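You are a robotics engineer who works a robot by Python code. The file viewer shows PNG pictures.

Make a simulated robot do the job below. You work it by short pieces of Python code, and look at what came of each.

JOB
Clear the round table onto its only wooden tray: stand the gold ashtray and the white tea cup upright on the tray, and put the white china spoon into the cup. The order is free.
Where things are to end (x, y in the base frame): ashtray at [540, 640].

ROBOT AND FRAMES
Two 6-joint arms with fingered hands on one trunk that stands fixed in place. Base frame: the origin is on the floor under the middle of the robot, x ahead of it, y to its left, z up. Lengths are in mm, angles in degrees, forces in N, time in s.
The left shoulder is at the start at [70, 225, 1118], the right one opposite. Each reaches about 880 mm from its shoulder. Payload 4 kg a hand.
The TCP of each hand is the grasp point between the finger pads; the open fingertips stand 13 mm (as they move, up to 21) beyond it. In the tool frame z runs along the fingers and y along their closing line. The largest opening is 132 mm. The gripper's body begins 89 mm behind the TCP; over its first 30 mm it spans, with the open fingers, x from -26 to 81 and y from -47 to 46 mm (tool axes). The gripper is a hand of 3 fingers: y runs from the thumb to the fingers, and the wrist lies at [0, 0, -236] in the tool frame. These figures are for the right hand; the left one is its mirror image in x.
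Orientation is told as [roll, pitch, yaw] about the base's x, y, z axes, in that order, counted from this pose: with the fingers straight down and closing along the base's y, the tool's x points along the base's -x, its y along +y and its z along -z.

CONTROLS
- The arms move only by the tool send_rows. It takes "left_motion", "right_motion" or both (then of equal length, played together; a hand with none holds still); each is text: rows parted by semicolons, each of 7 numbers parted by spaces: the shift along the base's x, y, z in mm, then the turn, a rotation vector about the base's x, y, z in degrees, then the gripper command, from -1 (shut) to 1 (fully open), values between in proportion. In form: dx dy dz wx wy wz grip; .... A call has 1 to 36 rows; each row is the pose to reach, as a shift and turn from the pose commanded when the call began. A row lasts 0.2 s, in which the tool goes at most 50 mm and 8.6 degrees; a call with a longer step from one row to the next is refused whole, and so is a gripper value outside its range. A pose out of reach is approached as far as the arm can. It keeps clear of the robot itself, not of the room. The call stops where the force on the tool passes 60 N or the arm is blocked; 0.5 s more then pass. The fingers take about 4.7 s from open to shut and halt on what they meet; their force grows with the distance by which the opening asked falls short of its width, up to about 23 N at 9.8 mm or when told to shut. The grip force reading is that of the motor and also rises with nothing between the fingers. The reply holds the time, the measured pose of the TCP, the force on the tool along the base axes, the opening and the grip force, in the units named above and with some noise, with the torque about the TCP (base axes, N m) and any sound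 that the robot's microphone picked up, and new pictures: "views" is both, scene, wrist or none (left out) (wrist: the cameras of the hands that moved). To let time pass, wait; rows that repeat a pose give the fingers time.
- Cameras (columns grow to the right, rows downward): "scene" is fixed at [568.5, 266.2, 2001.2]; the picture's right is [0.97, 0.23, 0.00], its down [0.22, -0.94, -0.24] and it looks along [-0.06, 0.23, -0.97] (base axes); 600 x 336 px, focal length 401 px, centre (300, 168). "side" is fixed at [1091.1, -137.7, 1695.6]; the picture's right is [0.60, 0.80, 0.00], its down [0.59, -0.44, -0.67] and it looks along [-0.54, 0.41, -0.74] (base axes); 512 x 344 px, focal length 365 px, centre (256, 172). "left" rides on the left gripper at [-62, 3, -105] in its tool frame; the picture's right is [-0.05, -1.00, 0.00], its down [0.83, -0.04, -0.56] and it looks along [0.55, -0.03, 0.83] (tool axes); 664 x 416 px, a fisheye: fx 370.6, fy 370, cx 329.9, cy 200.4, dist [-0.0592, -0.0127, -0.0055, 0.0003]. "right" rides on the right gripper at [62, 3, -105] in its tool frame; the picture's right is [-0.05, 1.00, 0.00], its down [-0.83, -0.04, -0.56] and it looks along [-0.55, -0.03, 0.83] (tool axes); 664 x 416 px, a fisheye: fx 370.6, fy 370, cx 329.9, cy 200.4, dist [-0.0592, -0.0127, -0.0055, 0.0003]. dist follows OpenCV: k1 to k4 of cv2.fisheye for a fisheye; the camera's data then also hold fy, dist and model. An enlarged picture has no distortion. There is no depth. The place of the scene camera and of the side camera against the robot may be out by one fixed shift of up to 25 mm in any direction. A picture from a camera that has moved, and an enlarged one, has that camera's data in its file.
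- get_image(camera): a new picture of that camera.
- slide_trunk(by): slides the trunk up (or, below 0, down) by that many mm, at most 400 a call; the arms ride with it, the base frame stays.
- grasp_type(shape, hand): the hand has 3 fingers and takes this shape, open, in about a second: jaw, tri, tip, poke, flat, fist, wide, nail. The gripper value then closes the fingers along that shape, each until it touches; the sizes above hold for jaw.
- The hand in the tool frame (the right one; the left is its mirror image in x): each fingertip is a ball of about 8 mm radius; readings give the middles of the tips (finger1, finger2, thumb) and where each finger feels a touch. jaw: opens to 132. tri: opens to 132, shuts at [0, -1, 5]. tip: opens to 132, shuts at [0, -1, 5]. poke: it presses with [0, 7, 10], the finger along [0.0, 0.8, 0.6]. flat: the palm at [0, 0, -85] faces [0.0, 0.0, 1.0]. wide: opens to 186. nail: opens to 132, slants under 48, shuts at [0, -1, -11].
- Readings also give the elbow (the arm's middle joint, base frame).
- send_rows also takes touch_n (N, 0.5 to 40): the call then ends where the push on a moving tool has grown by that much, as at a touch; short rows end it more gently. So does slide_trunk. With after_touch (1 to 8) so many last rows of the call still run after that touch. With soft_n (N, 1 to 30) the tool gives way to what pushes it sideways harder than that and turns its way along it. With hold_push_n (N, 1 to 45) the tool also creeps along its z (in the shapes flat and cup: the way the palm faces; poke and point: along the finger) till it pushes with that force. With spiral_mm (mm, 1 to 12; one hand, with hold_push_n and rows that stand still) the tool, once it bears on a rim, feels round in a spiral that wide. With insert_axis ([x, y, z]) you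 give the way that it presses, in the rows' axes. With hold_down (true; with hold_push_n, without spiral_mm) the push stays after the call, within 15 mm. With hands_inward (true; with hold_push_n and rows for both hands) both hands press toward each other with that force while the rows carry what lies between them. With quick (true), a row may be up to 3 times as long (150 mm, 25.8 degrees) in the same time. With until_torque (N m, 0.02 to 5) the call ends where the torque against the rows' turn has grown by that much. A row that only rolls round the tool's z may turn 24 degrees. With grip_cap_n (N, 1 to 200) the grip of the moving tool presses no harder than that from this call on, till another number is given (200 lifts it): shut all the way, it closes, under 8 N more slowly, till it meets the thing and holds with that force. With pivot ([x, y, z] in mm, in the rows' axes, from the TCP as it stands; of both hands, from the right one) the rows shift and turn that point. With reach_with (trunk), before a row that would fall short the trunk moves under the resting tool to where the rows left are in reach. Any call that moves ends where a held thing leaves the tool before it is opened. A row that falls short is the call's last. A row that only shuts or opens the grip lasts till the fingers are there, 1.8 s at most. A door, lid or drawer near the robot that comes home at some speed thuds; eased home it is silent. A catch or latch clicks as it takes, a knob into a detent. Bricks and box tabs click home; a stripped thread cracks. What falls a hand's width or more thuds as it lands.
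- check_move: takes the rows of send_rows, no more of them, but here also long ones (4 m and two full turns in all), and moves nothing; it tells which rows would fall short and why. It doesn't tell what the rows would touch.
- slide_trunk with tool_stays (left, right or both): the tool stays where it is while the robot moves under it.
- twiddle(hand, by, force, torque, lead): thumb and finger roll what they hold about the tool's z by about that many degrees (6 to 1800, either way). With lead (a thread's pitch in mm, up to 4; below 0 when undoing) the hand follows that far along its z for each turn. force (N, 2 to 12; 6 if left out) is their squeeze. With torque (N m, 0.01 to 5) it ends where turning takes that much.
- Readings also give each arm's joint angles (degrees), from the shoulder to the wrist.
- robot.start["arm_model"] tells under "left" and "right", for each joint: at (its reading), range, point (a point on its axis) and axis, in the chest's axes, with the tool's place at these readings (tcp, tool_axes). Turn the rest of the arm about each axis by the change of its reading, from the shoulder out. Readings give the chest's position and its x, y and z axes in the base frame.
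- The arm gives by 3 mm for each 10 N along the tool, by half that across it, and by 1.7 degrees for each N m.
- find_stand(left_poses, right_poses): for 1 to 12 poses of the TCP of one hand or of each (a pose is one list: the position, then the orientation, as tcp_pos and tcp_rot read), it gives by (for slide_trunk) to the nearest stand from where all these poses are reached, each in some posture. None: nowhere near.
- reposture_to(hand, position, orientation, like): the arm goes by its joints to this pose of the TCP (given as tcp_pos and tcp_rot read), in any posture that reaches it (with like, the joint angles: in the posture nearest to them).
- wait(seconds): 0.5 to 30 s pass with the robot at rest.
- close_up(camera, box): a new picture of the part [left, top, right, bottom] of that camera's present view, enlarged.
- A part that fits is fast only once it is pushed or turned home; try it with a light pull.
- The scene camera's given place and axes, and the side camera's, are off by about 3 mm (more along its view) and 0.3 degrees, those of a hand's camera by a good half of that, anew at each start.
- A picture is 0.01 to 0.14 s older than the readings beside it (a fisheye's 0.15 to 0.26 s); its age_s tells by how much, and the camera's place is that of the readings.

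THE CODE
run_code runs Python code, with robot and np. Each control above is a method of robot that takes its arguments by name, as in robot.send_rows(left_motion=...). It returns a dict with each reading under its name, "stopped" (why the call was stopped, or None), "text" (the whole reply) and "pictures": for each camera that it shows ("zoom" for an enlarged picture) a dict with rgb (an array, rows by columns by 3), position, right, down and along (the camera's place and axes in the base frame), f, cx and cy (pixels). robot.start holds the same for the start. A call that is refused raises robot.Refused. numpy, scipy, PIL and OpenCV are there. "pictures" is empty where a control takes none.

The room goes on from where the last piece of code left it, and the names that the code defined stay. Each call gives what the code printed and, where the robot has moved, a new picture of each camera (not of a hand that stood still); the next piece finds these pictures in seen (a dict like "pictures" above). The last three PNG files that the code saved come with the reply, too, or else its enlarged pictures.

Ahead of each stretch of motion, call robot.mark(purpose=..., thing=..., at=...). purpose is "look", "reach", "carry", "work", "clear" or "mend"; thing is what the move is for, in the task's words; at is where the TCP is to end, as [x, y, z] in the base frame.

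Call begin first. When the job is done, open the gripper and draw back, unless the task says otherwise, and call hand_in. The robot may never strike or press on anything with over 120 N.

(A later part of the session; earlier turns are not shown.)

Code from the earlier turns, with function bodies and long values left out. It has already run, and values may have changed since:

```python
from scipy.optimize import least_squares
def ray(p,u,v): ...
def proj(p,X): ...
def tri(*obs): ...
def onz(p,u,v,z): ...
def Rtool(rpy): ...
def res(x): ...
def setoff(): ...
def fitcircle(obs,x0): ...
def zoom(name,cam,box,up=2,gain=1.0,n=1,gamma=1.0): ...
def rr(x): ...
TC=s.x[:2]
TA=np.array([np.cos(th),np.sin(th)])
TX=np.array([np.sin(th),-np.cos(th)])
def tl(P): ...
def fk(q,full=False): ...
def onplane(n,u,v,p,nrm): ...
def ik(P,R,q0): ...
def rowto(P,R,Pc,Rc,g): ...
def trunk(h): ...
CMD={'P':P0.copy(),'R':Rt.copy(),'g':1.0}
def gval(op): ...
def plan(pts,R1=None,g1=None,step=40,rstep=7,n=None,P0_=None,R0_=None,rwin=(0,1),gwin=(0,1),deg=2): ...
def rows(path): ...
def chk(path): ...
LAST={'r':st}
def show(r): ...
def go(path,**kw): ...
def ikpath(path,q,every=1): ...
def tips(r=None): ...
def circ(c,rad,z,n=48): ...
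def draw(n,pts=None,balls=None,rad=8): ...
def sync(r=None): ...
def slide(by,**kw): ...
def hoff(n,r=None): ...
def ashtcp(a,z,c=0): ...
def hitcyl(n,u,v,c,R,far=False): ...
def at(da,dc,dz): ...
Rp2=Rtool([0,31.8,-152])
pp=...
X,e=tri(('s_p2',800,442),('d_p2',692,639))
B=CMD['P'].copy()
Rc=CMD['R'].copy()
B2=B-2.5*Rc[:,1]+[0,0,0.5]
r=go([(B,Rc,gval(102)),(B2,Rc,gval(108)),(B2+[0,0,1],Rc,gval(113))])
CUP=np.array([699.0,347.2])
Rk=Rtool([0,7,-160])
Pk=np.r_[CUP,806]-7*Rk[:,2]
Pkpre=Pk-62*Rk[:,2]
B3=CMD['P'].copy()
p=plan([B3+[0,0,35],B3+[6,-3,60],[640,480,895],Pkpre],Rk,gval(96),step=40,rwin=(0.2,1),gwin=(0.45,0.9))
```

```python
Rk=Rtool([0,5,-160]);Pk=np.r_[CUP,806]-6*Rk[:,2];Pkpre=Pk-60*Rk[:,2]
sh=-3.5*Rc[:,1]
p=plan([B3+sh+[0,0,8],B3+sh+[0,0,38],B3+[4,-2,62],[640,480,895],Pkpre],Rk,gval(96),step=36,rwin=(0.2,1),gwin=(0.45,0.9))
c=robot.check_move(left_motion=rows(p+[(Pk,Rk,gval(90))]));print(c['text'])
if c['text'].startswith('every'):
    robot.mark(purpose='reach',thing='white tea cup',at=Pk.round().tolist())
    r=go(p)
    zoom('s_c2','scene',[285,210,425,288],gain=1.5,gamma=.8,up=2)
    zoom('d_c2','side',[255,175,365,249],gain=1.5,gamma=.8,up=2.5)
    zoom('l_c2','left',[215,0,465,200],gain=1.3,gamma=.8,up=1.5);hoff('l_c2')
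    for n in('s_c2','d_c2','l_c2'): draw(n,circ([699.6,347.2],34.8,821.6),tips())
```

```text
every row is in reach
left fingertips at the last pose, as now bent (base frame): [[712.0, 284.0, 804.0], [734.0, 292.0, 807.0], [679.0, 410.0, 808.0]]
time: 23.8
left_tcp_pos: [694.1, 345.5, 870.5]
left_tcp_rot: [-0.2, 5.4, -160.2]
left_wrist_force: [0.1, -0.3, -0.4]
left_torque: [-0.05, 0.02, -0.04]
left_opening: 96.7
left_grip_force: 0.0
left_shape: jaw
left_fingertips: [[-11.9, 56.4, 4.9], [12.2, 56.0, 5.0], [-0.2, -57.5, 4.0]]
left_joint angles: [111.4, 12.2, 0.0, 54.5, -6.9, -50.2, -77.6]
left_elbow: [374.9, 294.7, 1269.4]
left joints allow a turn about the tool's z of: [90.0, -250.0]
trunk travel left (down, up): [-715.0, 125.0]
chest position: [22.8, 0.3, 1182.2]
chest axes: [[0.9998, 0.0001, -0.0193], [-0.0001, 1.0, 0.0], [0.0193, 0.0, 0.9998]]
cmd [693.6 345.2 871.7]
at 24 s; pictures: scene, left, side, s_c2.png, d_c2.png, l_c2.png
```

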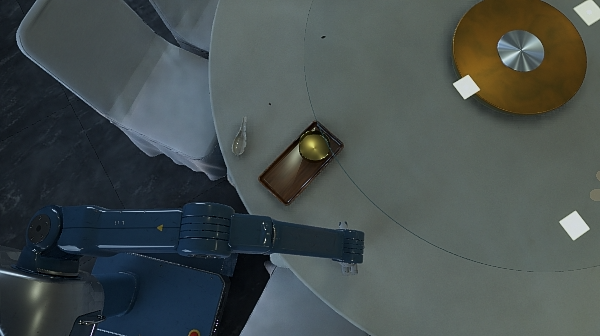

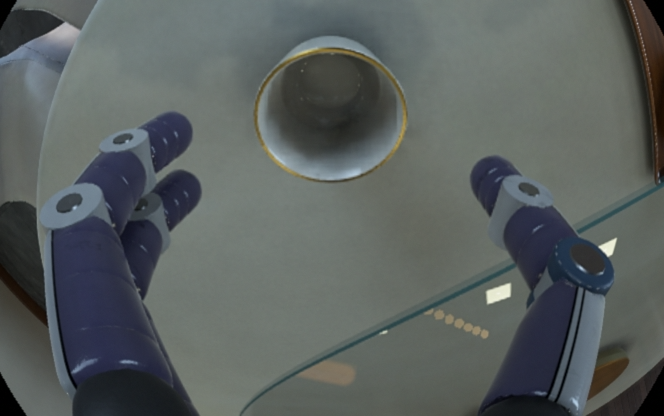

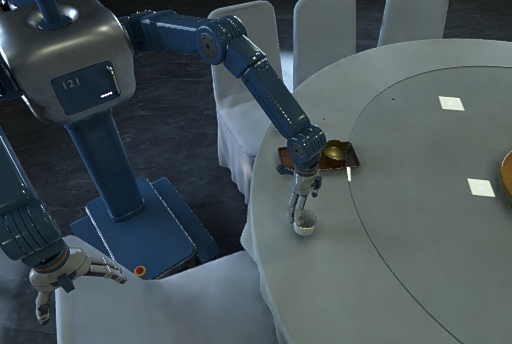

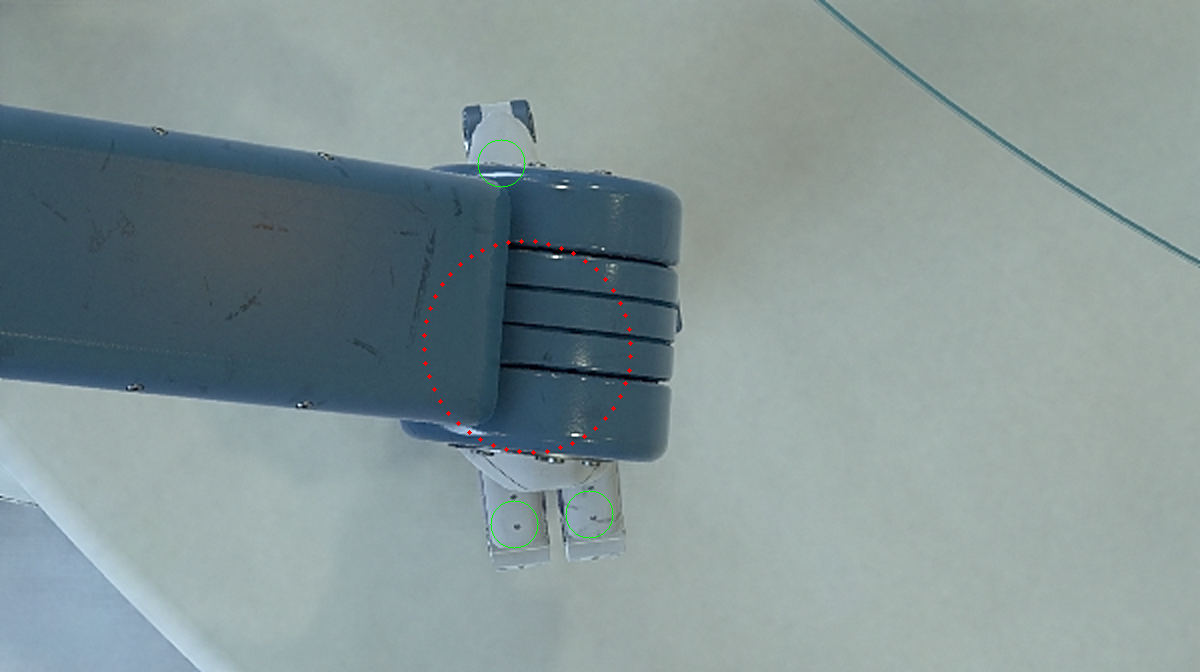

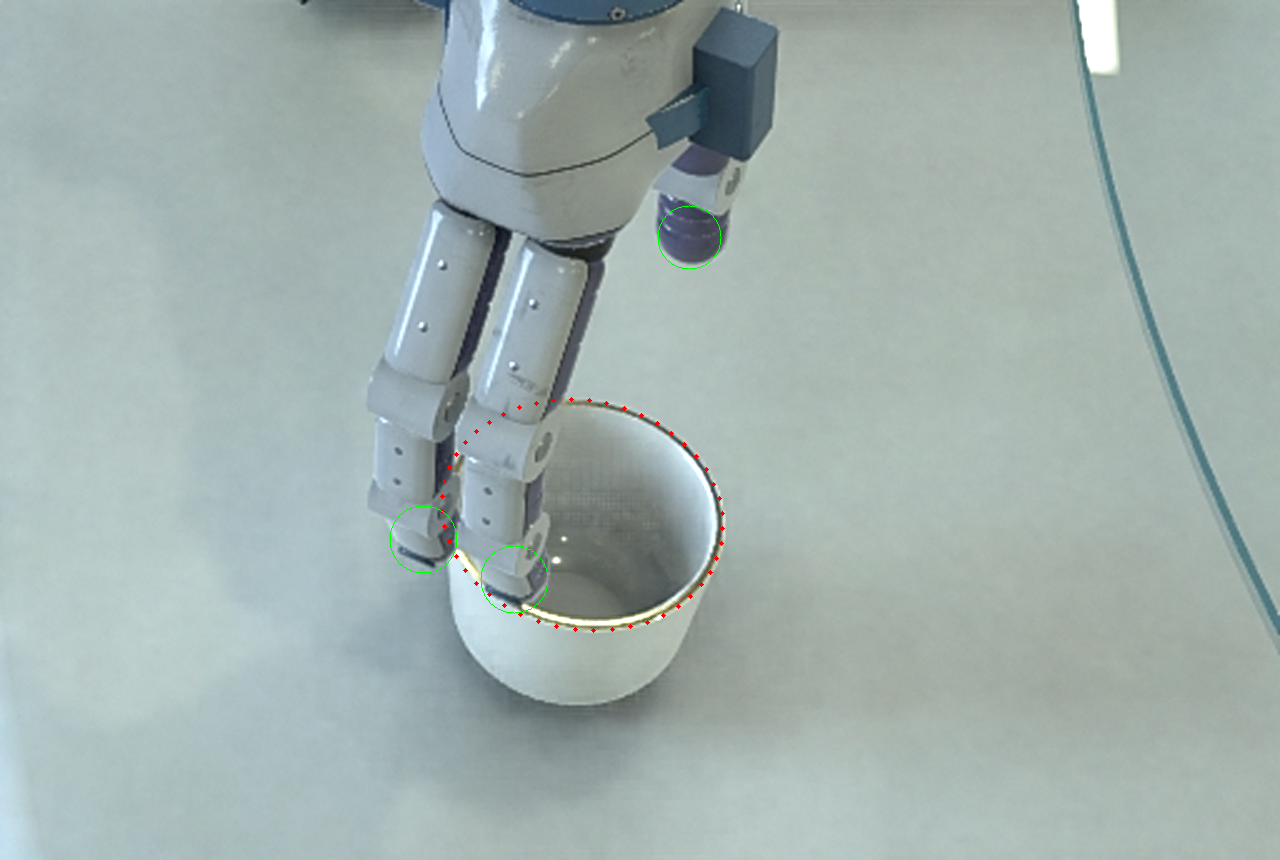

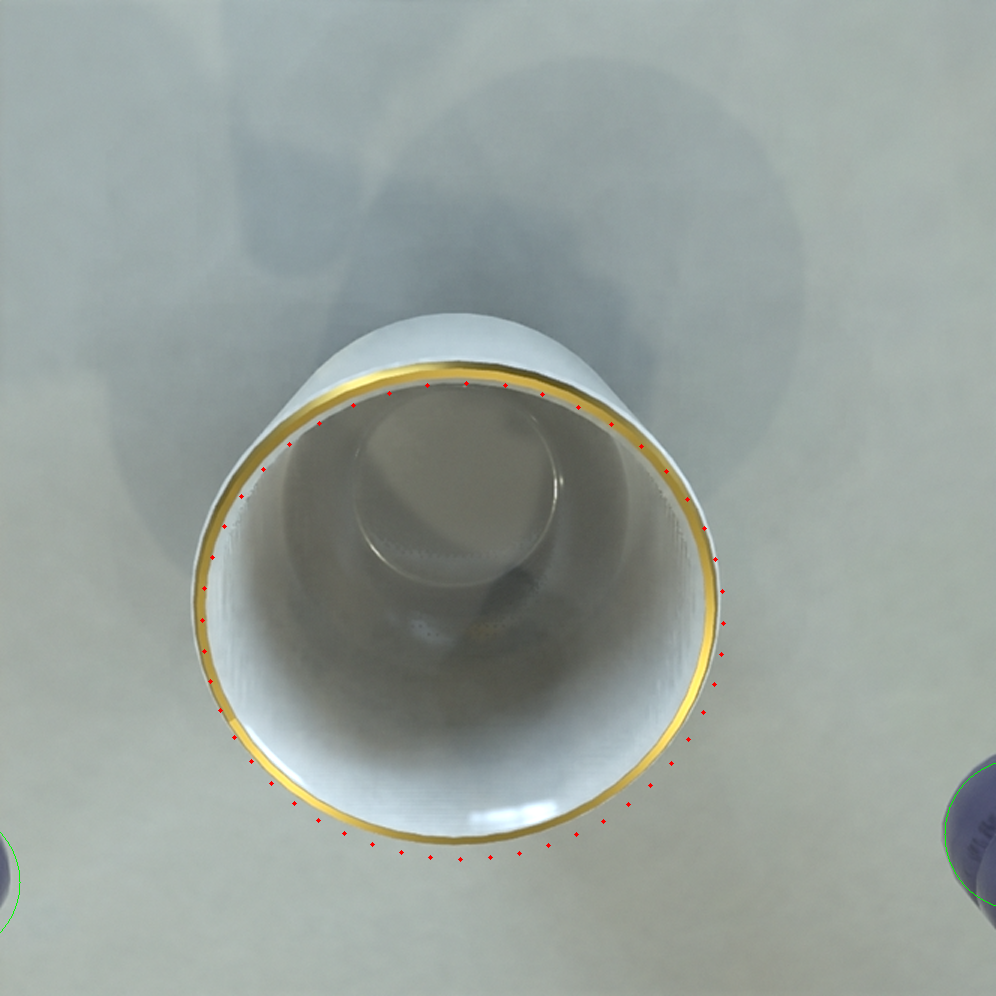

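```python
rim=[(192,605),(721,603),(457,846),(457,361),(270,776),(645,774)]
s=least_squares(lambda x:[np.linalg.norm(onz('l_c2',u,v,x[2])[:2]-x[:2])-34.8 for u,v in rim],[700,347,821]);print(s.x,np.abs(s.fun).max())
fl=[(356,487),(557,487),(457,586),(457,385)]
s2=least_squares(lambda x:[np.linalg.norm(onz('l_c2',u,v,x[0])[:2]-s.x[:2])-x[1] for u,v in fl],[775,17]);print('floor z, r',s2.x)
CUP=0.6*s.x[:2]+0.4*np.array([699.0,346.5]);print(CUP)
Pk=np.r_[CUP,805]-5*Rk[:,2]+1.0*Rk[:,1]
p=plan([Pk],Rk,gval(82),n=5,gwin=(0.3,1))
r=go(p+[(Pk,Rk,-1)],grip_cap_n=10)
zoom('l_c3','left',[180,0,510,300],gain=1.3,gamma=.8,up=1.5);hoff('l_c3')
zoom('d_c3','side',[255,175,365,249],gain=1.5,gamma=.8,up=2.5);draw('d_c3',circ([699.6,347.2],34.8,821.6))
zoom('s_t3','scene',[245,115,375,210],gain=1.6,gamma=.8,up=2.5);draw('s_t3',np.array([[540,640,773.5]]))
```

```text
[697.5 345.5 822. ] 0.12550706871166284
floor z, r [769.7  16.8]
[698.1 345.9]
time: 27.0
left_tcp_pos: [701.0, 344.0, 808.5]
left_tcp_rot: [-0.3, 5.2, -160.1]
left_wrist_force: [-0.5, 0.4, -1.1]
left_torque: [-0.06, -0.05, 0.02]
left_opening: 59.1
left_grip_force: 9.9
left_shape: jaw
left_fingertips: [[-11.8, 34.1, 5.1], [11.8, 36.4, 4.9], [-0.1, -41.1, 4.0]]
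left_touch: [[-9.7, 30.0, 5.6], [9.9, 30.0, 4.0], [-0.3, -34.6, 3.2]]
left_joint angles: [100.7, 11.3, 0.0, 44.9, -3.9, -49.6, -78.9]
left_elbow: [386.2, 288.9, 1212.7]
left joints allow a turn about the tool's z of: [90.0, -250.0]
trunk travel left (down, up): [-715.0, 125.0]
chest position: [22.9, 0.3, 1182.2]
chest axes: [[0.9998, 0.0001, -0.0194], [-0.0001, 1.0, 0.0], [0.0194, 0.0, 0.9998]]
cmd [698.  344.8 810. ]
at 27 s; pictures: scene, left, side, l_c3.png, d_c3.png, s_t3.png
```

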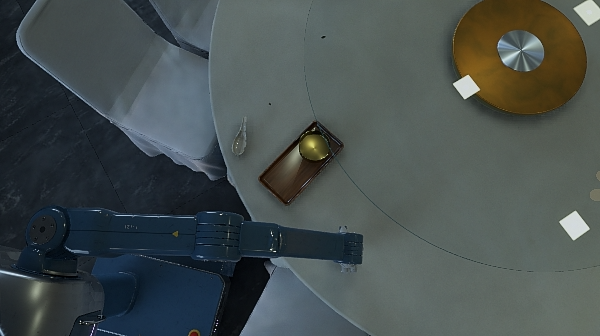

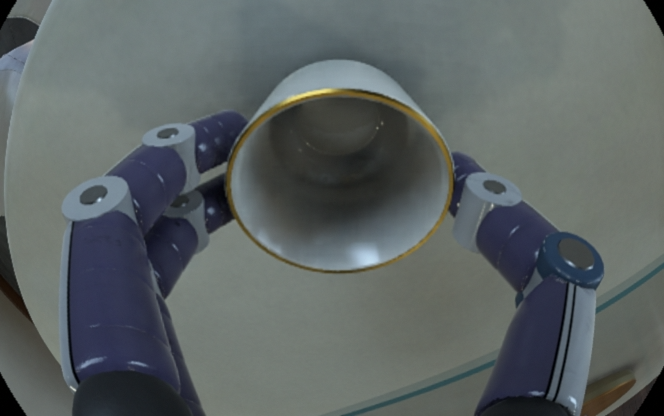

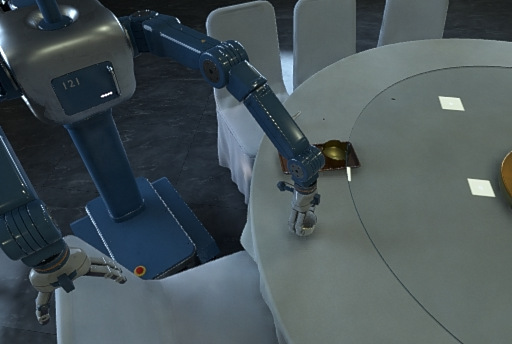

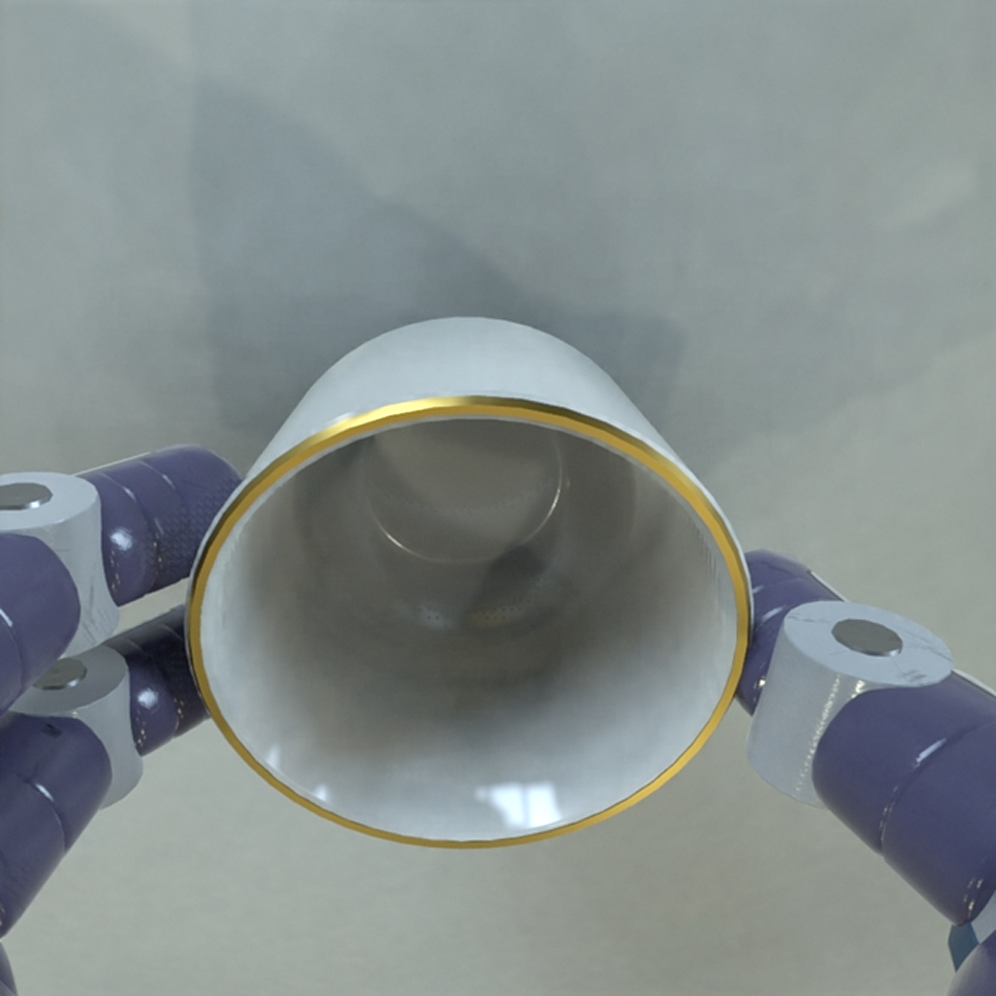

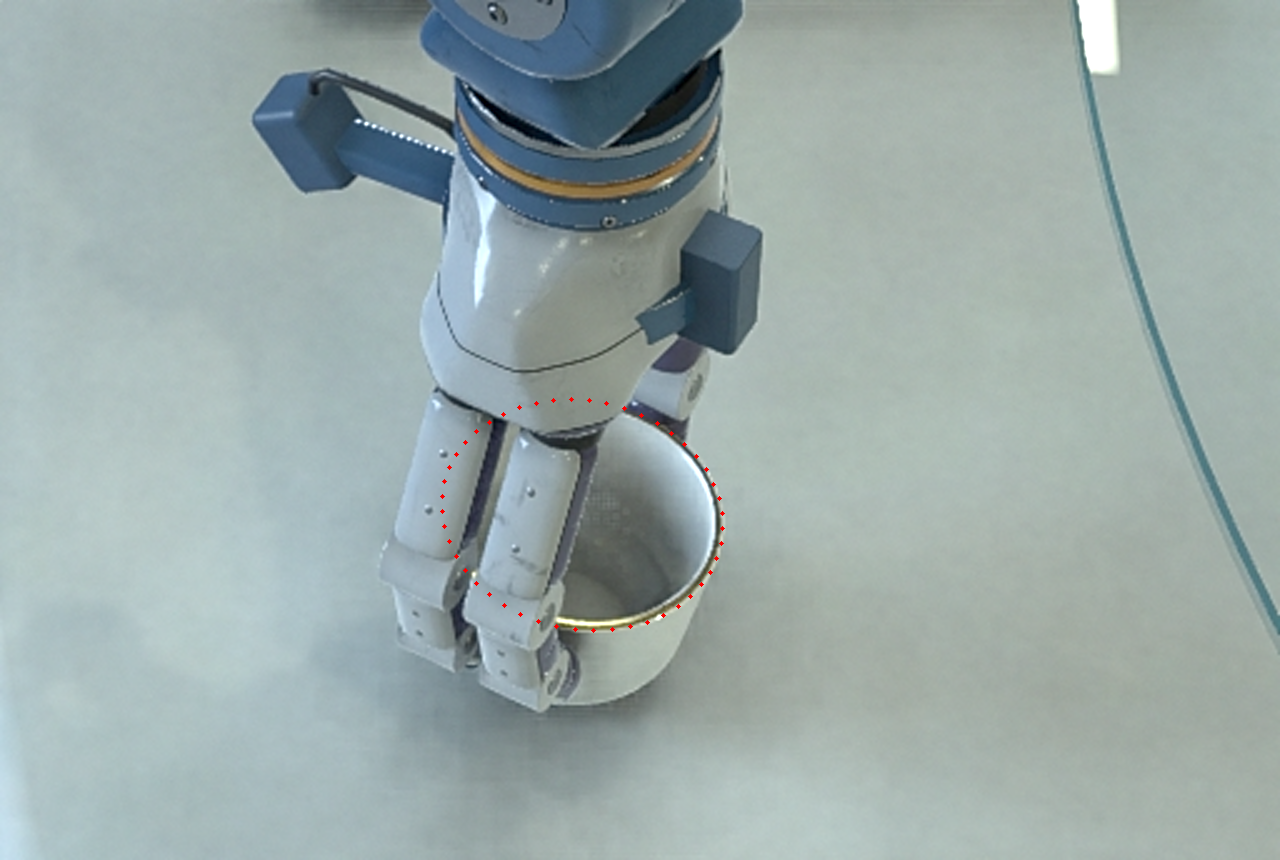

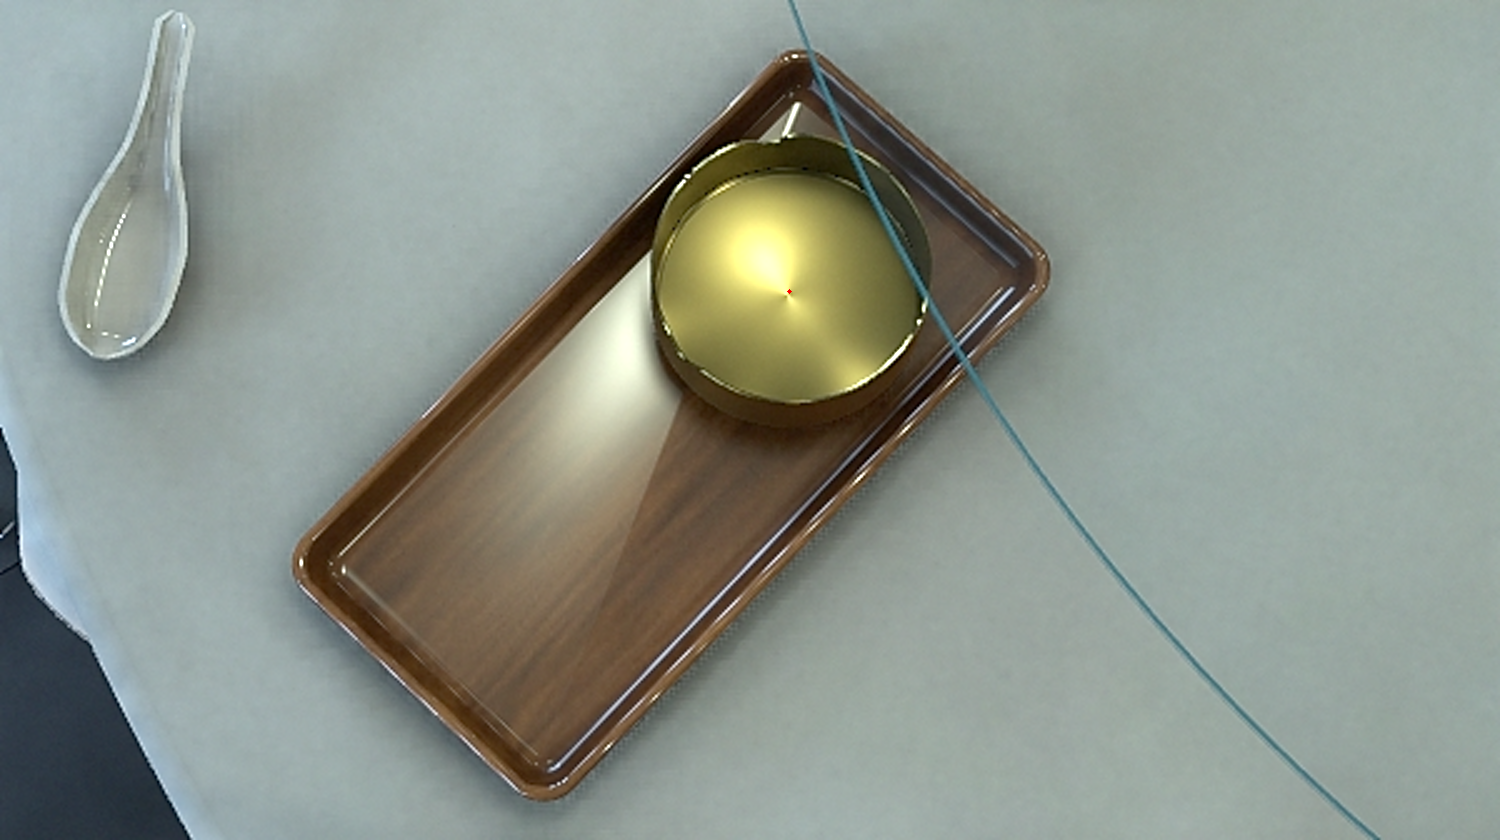

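```python
Rk2=Rtool([0,5,-125])
cxy=TC-58*TA+np.array([-3.5,1.0])
Pp=np.r_[cxy-(Rk2@np.array([-1,-2,0]))[:2],826.]
B=CMD['P'].copy()
p=plan([B+[0,0,45],[600,430,880],Pp+[0,0,42],Pp],Rk2,step=36,rwin=(0.1,0.9))
q=ikpath(p,LAST['r']['left_joint angles'],2)
c=robot.check_move(left_motion=rows(p+[(Pp-[0,0,18],Rk2,-1)]));print(c['text'])
print([tl(x[0]) for x in p[-6:]])
if c['text'].startswith('every'):
    robot.mark(purpose='carry',thing='white tea cup',at=(Pp-[0,0,12]).round().tolist())
    r=go(p)
    if not r['stopped'] and r['left_opening']>50:
        r=go([(Pp-[0,0,d],Rk2,-1) for d in [2.5,5,7,8.5,10,11.5,13,14.5,16,17.5,19,20.5,22]],touch_n=3)
    zoom('l_c4','left',[180,0,510,300],gain=1.3,gamma=.8,up=1.5);hoff('l_c4')
    zoom('d_c4','side',[265,110,375,184],gain=1.5,gamma=.8,up=2.5)
    zoom('s_c4','scene',[245,115,375,210],gain=1.6,gamma=.8,up=2.5)
```

```text
0 [698. 345. 816.] [102.  12.   0.  47.  -4. -49. -79.] 0.0 [ 409.  290. 1214.]
2 [681. 359. 851.] [111.  14.   0.  57.  -7. -47. -77.] 0.0 [ 398.  304. 1258.]
4 [631. 403. 871.] [121.  22.   0.  72. -18. -42. -66.] 0.0 [ 367.  346. 1304.]
6 [579. 449. 876.] [129.  32.   0.  83. -33. -40. -52.] 0.0 [ 327.  398. 1323.]
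8 [526. 495. 872.] [136.  46.   0.  90. -51. -42. -37.] 0.0 [ 274.  457. 1318.]
10 [486. 530. 846.] [139.  57.   0.  92. -65. -44. -28.] 0.0 [ 233.  497. 1289.]
12 [482. 534. 826.] [135.  57.   0.  91. -64. -41. -29.] 0.0 [ 239.  497. 1281.]
every row is in reach
left fingertips at the last pose, as now bent (base frame): [[506.0, 505.0, 801.0], [521.0, 524.0, 803.0], [451.0, 559.0, 804.0]]
[array([-77. ,  91.2, 875. ]), array([-70. ,  57. , 871.8]), array([-63.3,  24.4, 862.6]), array([-59.2,   4.2, 846.1]), array([-58.1,  -1.1, 831.2]), array([-58.1,  -1.5, 826. ])]
time: 30.1
left_tcp_pos: [483.3, 537.2, 823.5]
left_tcp_rot: [-0.3, 5.2, -125.1]
left_wrist_force: [-0.5, -0.4, -0.6]
left_torque: [-0.03, -0.02, -0.01]
left_opening: 59.1
left_grip_force: 9.9
left_shape: jaw
left_fingertips: [[-11.8, 34.1, 5.1], [11.9, 35.0, 4.7], [-0.1, -41.1, 4.0]]
left_touch: [[-10.2, 28.6, 4.5], [10.7, 30.9, 4.2], [-0.2, -34.6, 3.6]]
left_joint angles: [134.1, 56.4, 0.0, 90.1, -63.3, -40.6, -29.8]
left_elbow: [220.9, 496.6, 1284.6]
left joints allow a turn about the tool's z of: [130.0, -200.0]
trunk travel left (down, up): [-715.0, 125.0]
chest position: [22.5, 0.4, 1182.2]
chest axes: [[0.9998, 0.0, -0.0191], [0.0, 1.0, -0.0002], [0.0191, 0.0002, 0.9998]]
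cmd [481.6 534.3 826. ]
time: 32.2
left_tcp_pos: [483.0, 534.0, 813.7]
left_tcp_rot: [-0.3, 5.2, -125.1]
left_wrist_force: [0.5, -0.1, 0.1]
left_torque: [-0.03, -0.06, 0.0]
left_opening: 59.1
left_grip_force: 9.9
left_shape: jaw
left_fingertips: [[-11.8, 34.1, 5.1], [11.9, 35.0, 4.7], [-0.1, -41.1, 4.0]]
left_touch: [[-9.8, 29.2, 5.0], [9.9, 30.0, 3.3], [-0.3, -35.3, 3.7]]
left_joint angles: [131.8, 55.2, 0.0, 89.5, -61.8, -38.6, -30.2]
left_elbow: [227.0, 490.2, 1286.0]
left joints allow a turn about the tool's z of: [130.0, -200.0]
trunk travel left (down, up): [-715.0, 125.0]
chest position: [22.5, 0.1, 1182.2]
chest axes: [[0.9998, 0.0, -0.019], [0.0, 1.0, 0.0001], [0.019, -0.0001, 0.9998]]
stopped in row 8 (left hand): the force on the tool changed by as much as was asked; the commanded pose now lies on the row's line, as far along as the tool got
cmd [483.  534.  813.7]
at 32 s; pictures: scene, left, side, l_c4.png, d_c4.png, s_c4.png
```

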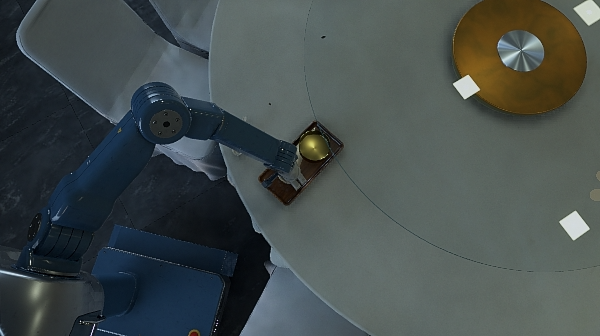

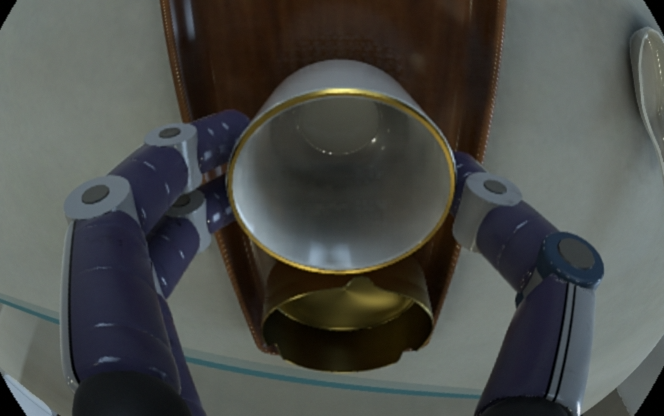

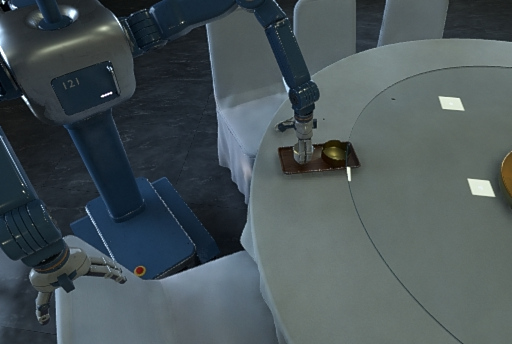

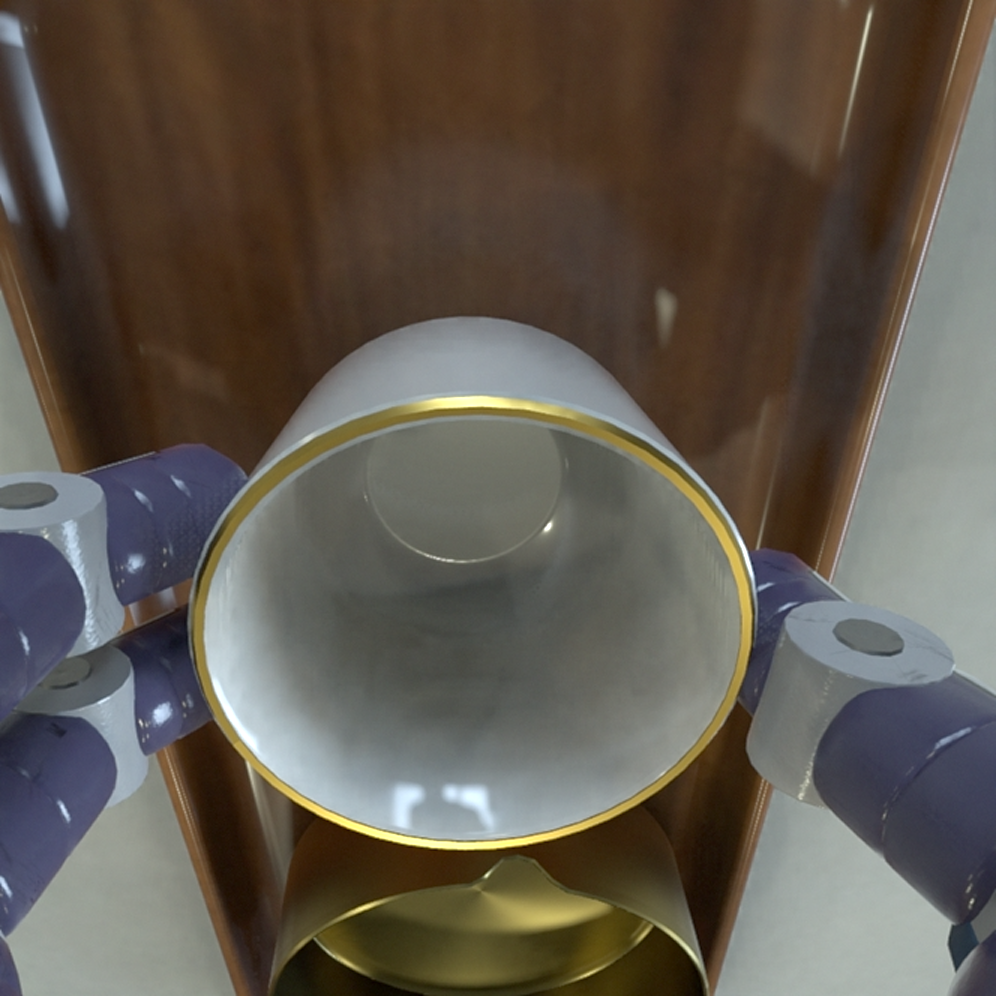

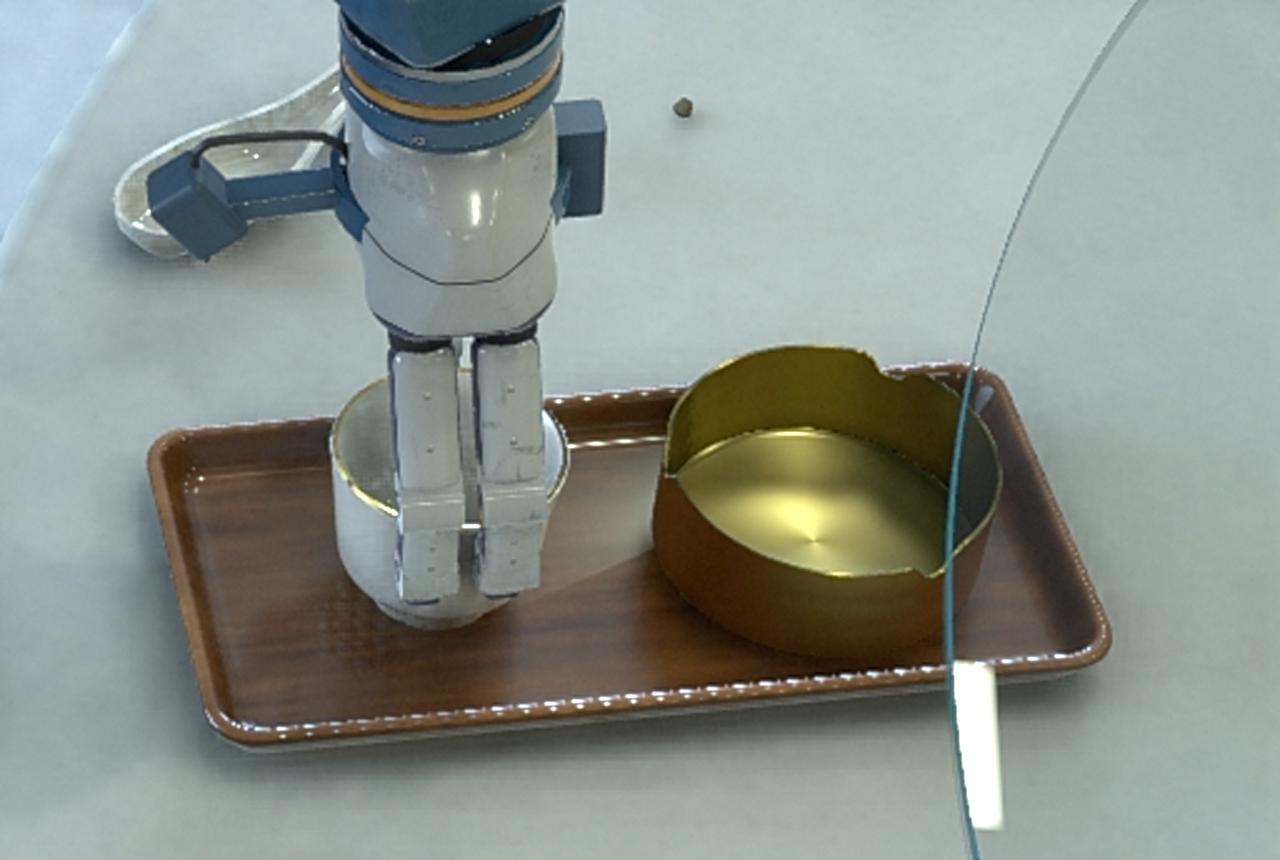

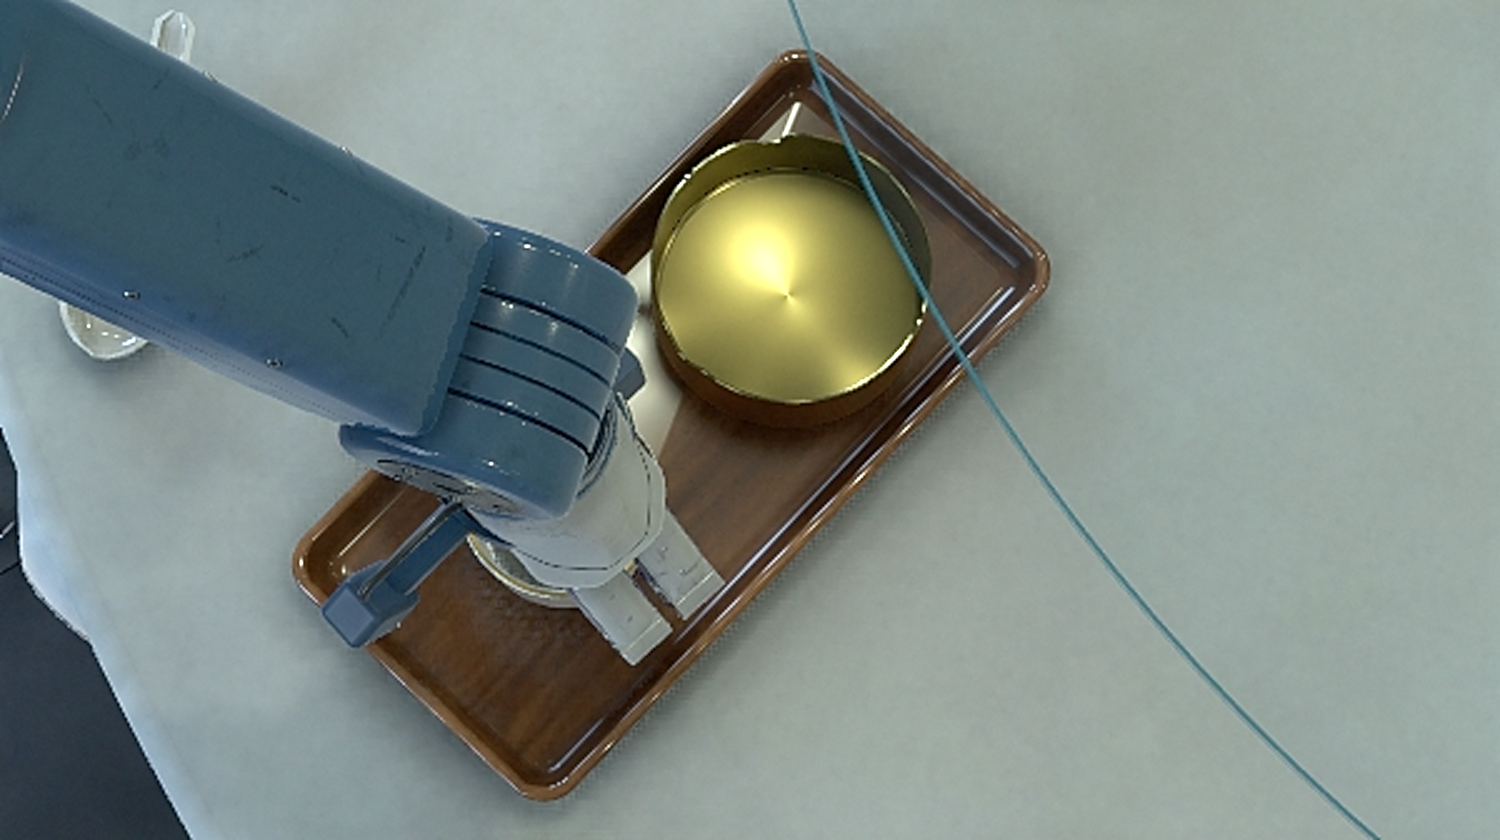

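```python
rim=[(188,625),(757,612),(475,852),(475,395)]
s=least_squares(lambda x:[np.linalg.norm(onz('l_c4',u,v,x[2])[:2]-x[:2])-34.8 for u,v in rim],[483,534,826]);print('cup by hand cam',s.x,np.abs(s.fun).max());CUPH=s.x.copy()
zoom('l_sp0','left',[560,10,664,200],gain=1.3,gamma=.8,up=1.5);hoff('l_sp0')
B=CMD['P'].copy();Rc=CMD['R'].copy()
robot.mark(purpose='clear',thing='white tea cup',at=(B+[0,0,124]).round().tolist())
r=go([(B,Rc,gval(86))])
if r['left_opening']>80 and 'left_touch' not in r:
    r=slide(124)
    zoom('l_c5','left',[130,0,664,300],gain=1.3,gamma=.8,up=2);hoff('l_c5')
    zoom('d_c5','side',[265,110,375,184],gain=1.5,gamma=.8,up=2.5)
```

```text
cup by hand cam [480.7 534.6 829.4] 0.19629995503706255
time: 33.4
left_tcp_pos: [485.3, 534.7, 815.3]
left_tcp_rot: [-0.4, 5.2, -125.1]
left_wrist_force: [-0.1, 0.1, 0.0]
left_mean force: [-0.23, -0.02, 0.29]
left_torque: [0.01, 0.01, 0.01]
left_opening: 86.3
left_grip_force: 0.1
left_shape: jaw
left_fingertips: [[-11.9, 49.6, 6.4], [11.9, 50.8, 4.8], [-0.3, -51.9, 4.0]]
left_joint angles: [131.7, 55.0, 0.0, 89.4, -61.5, -38.5, -30.4]
left_elbow: [228.8, 489.0, 1282.3]
left joints allow a turn about the tool's z of: [130.0, -200.0]
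trunk travel left (down, up): [-715.0, 125.0]
chest position: [22.7, 0.3, 1182.2]
chest axes: [[0.9998, 0.0, -0.0192], [0.0, 1.0, -0.0001], [0.0192, 0.0001, 0.9998]]
cmd [483.  534.  813.7]
time: 35.5
left_tcp_pos: [484.9, 535.8, 937.2]
left_tcp_rot: [-0.3, 5.2, -125.1]
left_wrist_force: [-0.1, -0.1, -0.7]
left_torque: [-0.06, 0.02, 0.0]
left_opening: 86.4
left_grip_force: 0.1
left_shape: jaw
left_fingertips: [[-11.9, 49.6, 6.4], [11.9, 50.8, 4.8], [-0.3, -51.9, 4.0]]
left_joint angles: [132.1, 55.7, 0.0, 89.9, -62.7, -38.7, -29.7]
left_elbow: [224.0, 489.6, 1409.0]
trunk travel left (down, up): [-839.0, 1.0]
chest position: [25.5, -0.0, 1305.2]
chest axes: [[0.9998, 0.0, -0.0195], [0.0, 1.0, -0.0001], [0.0195, 0.0001, 0.9998]]
at 36 s; pictures: scene, right, left, side, l_sp0.png, l_c5.png, d_c5.png
```

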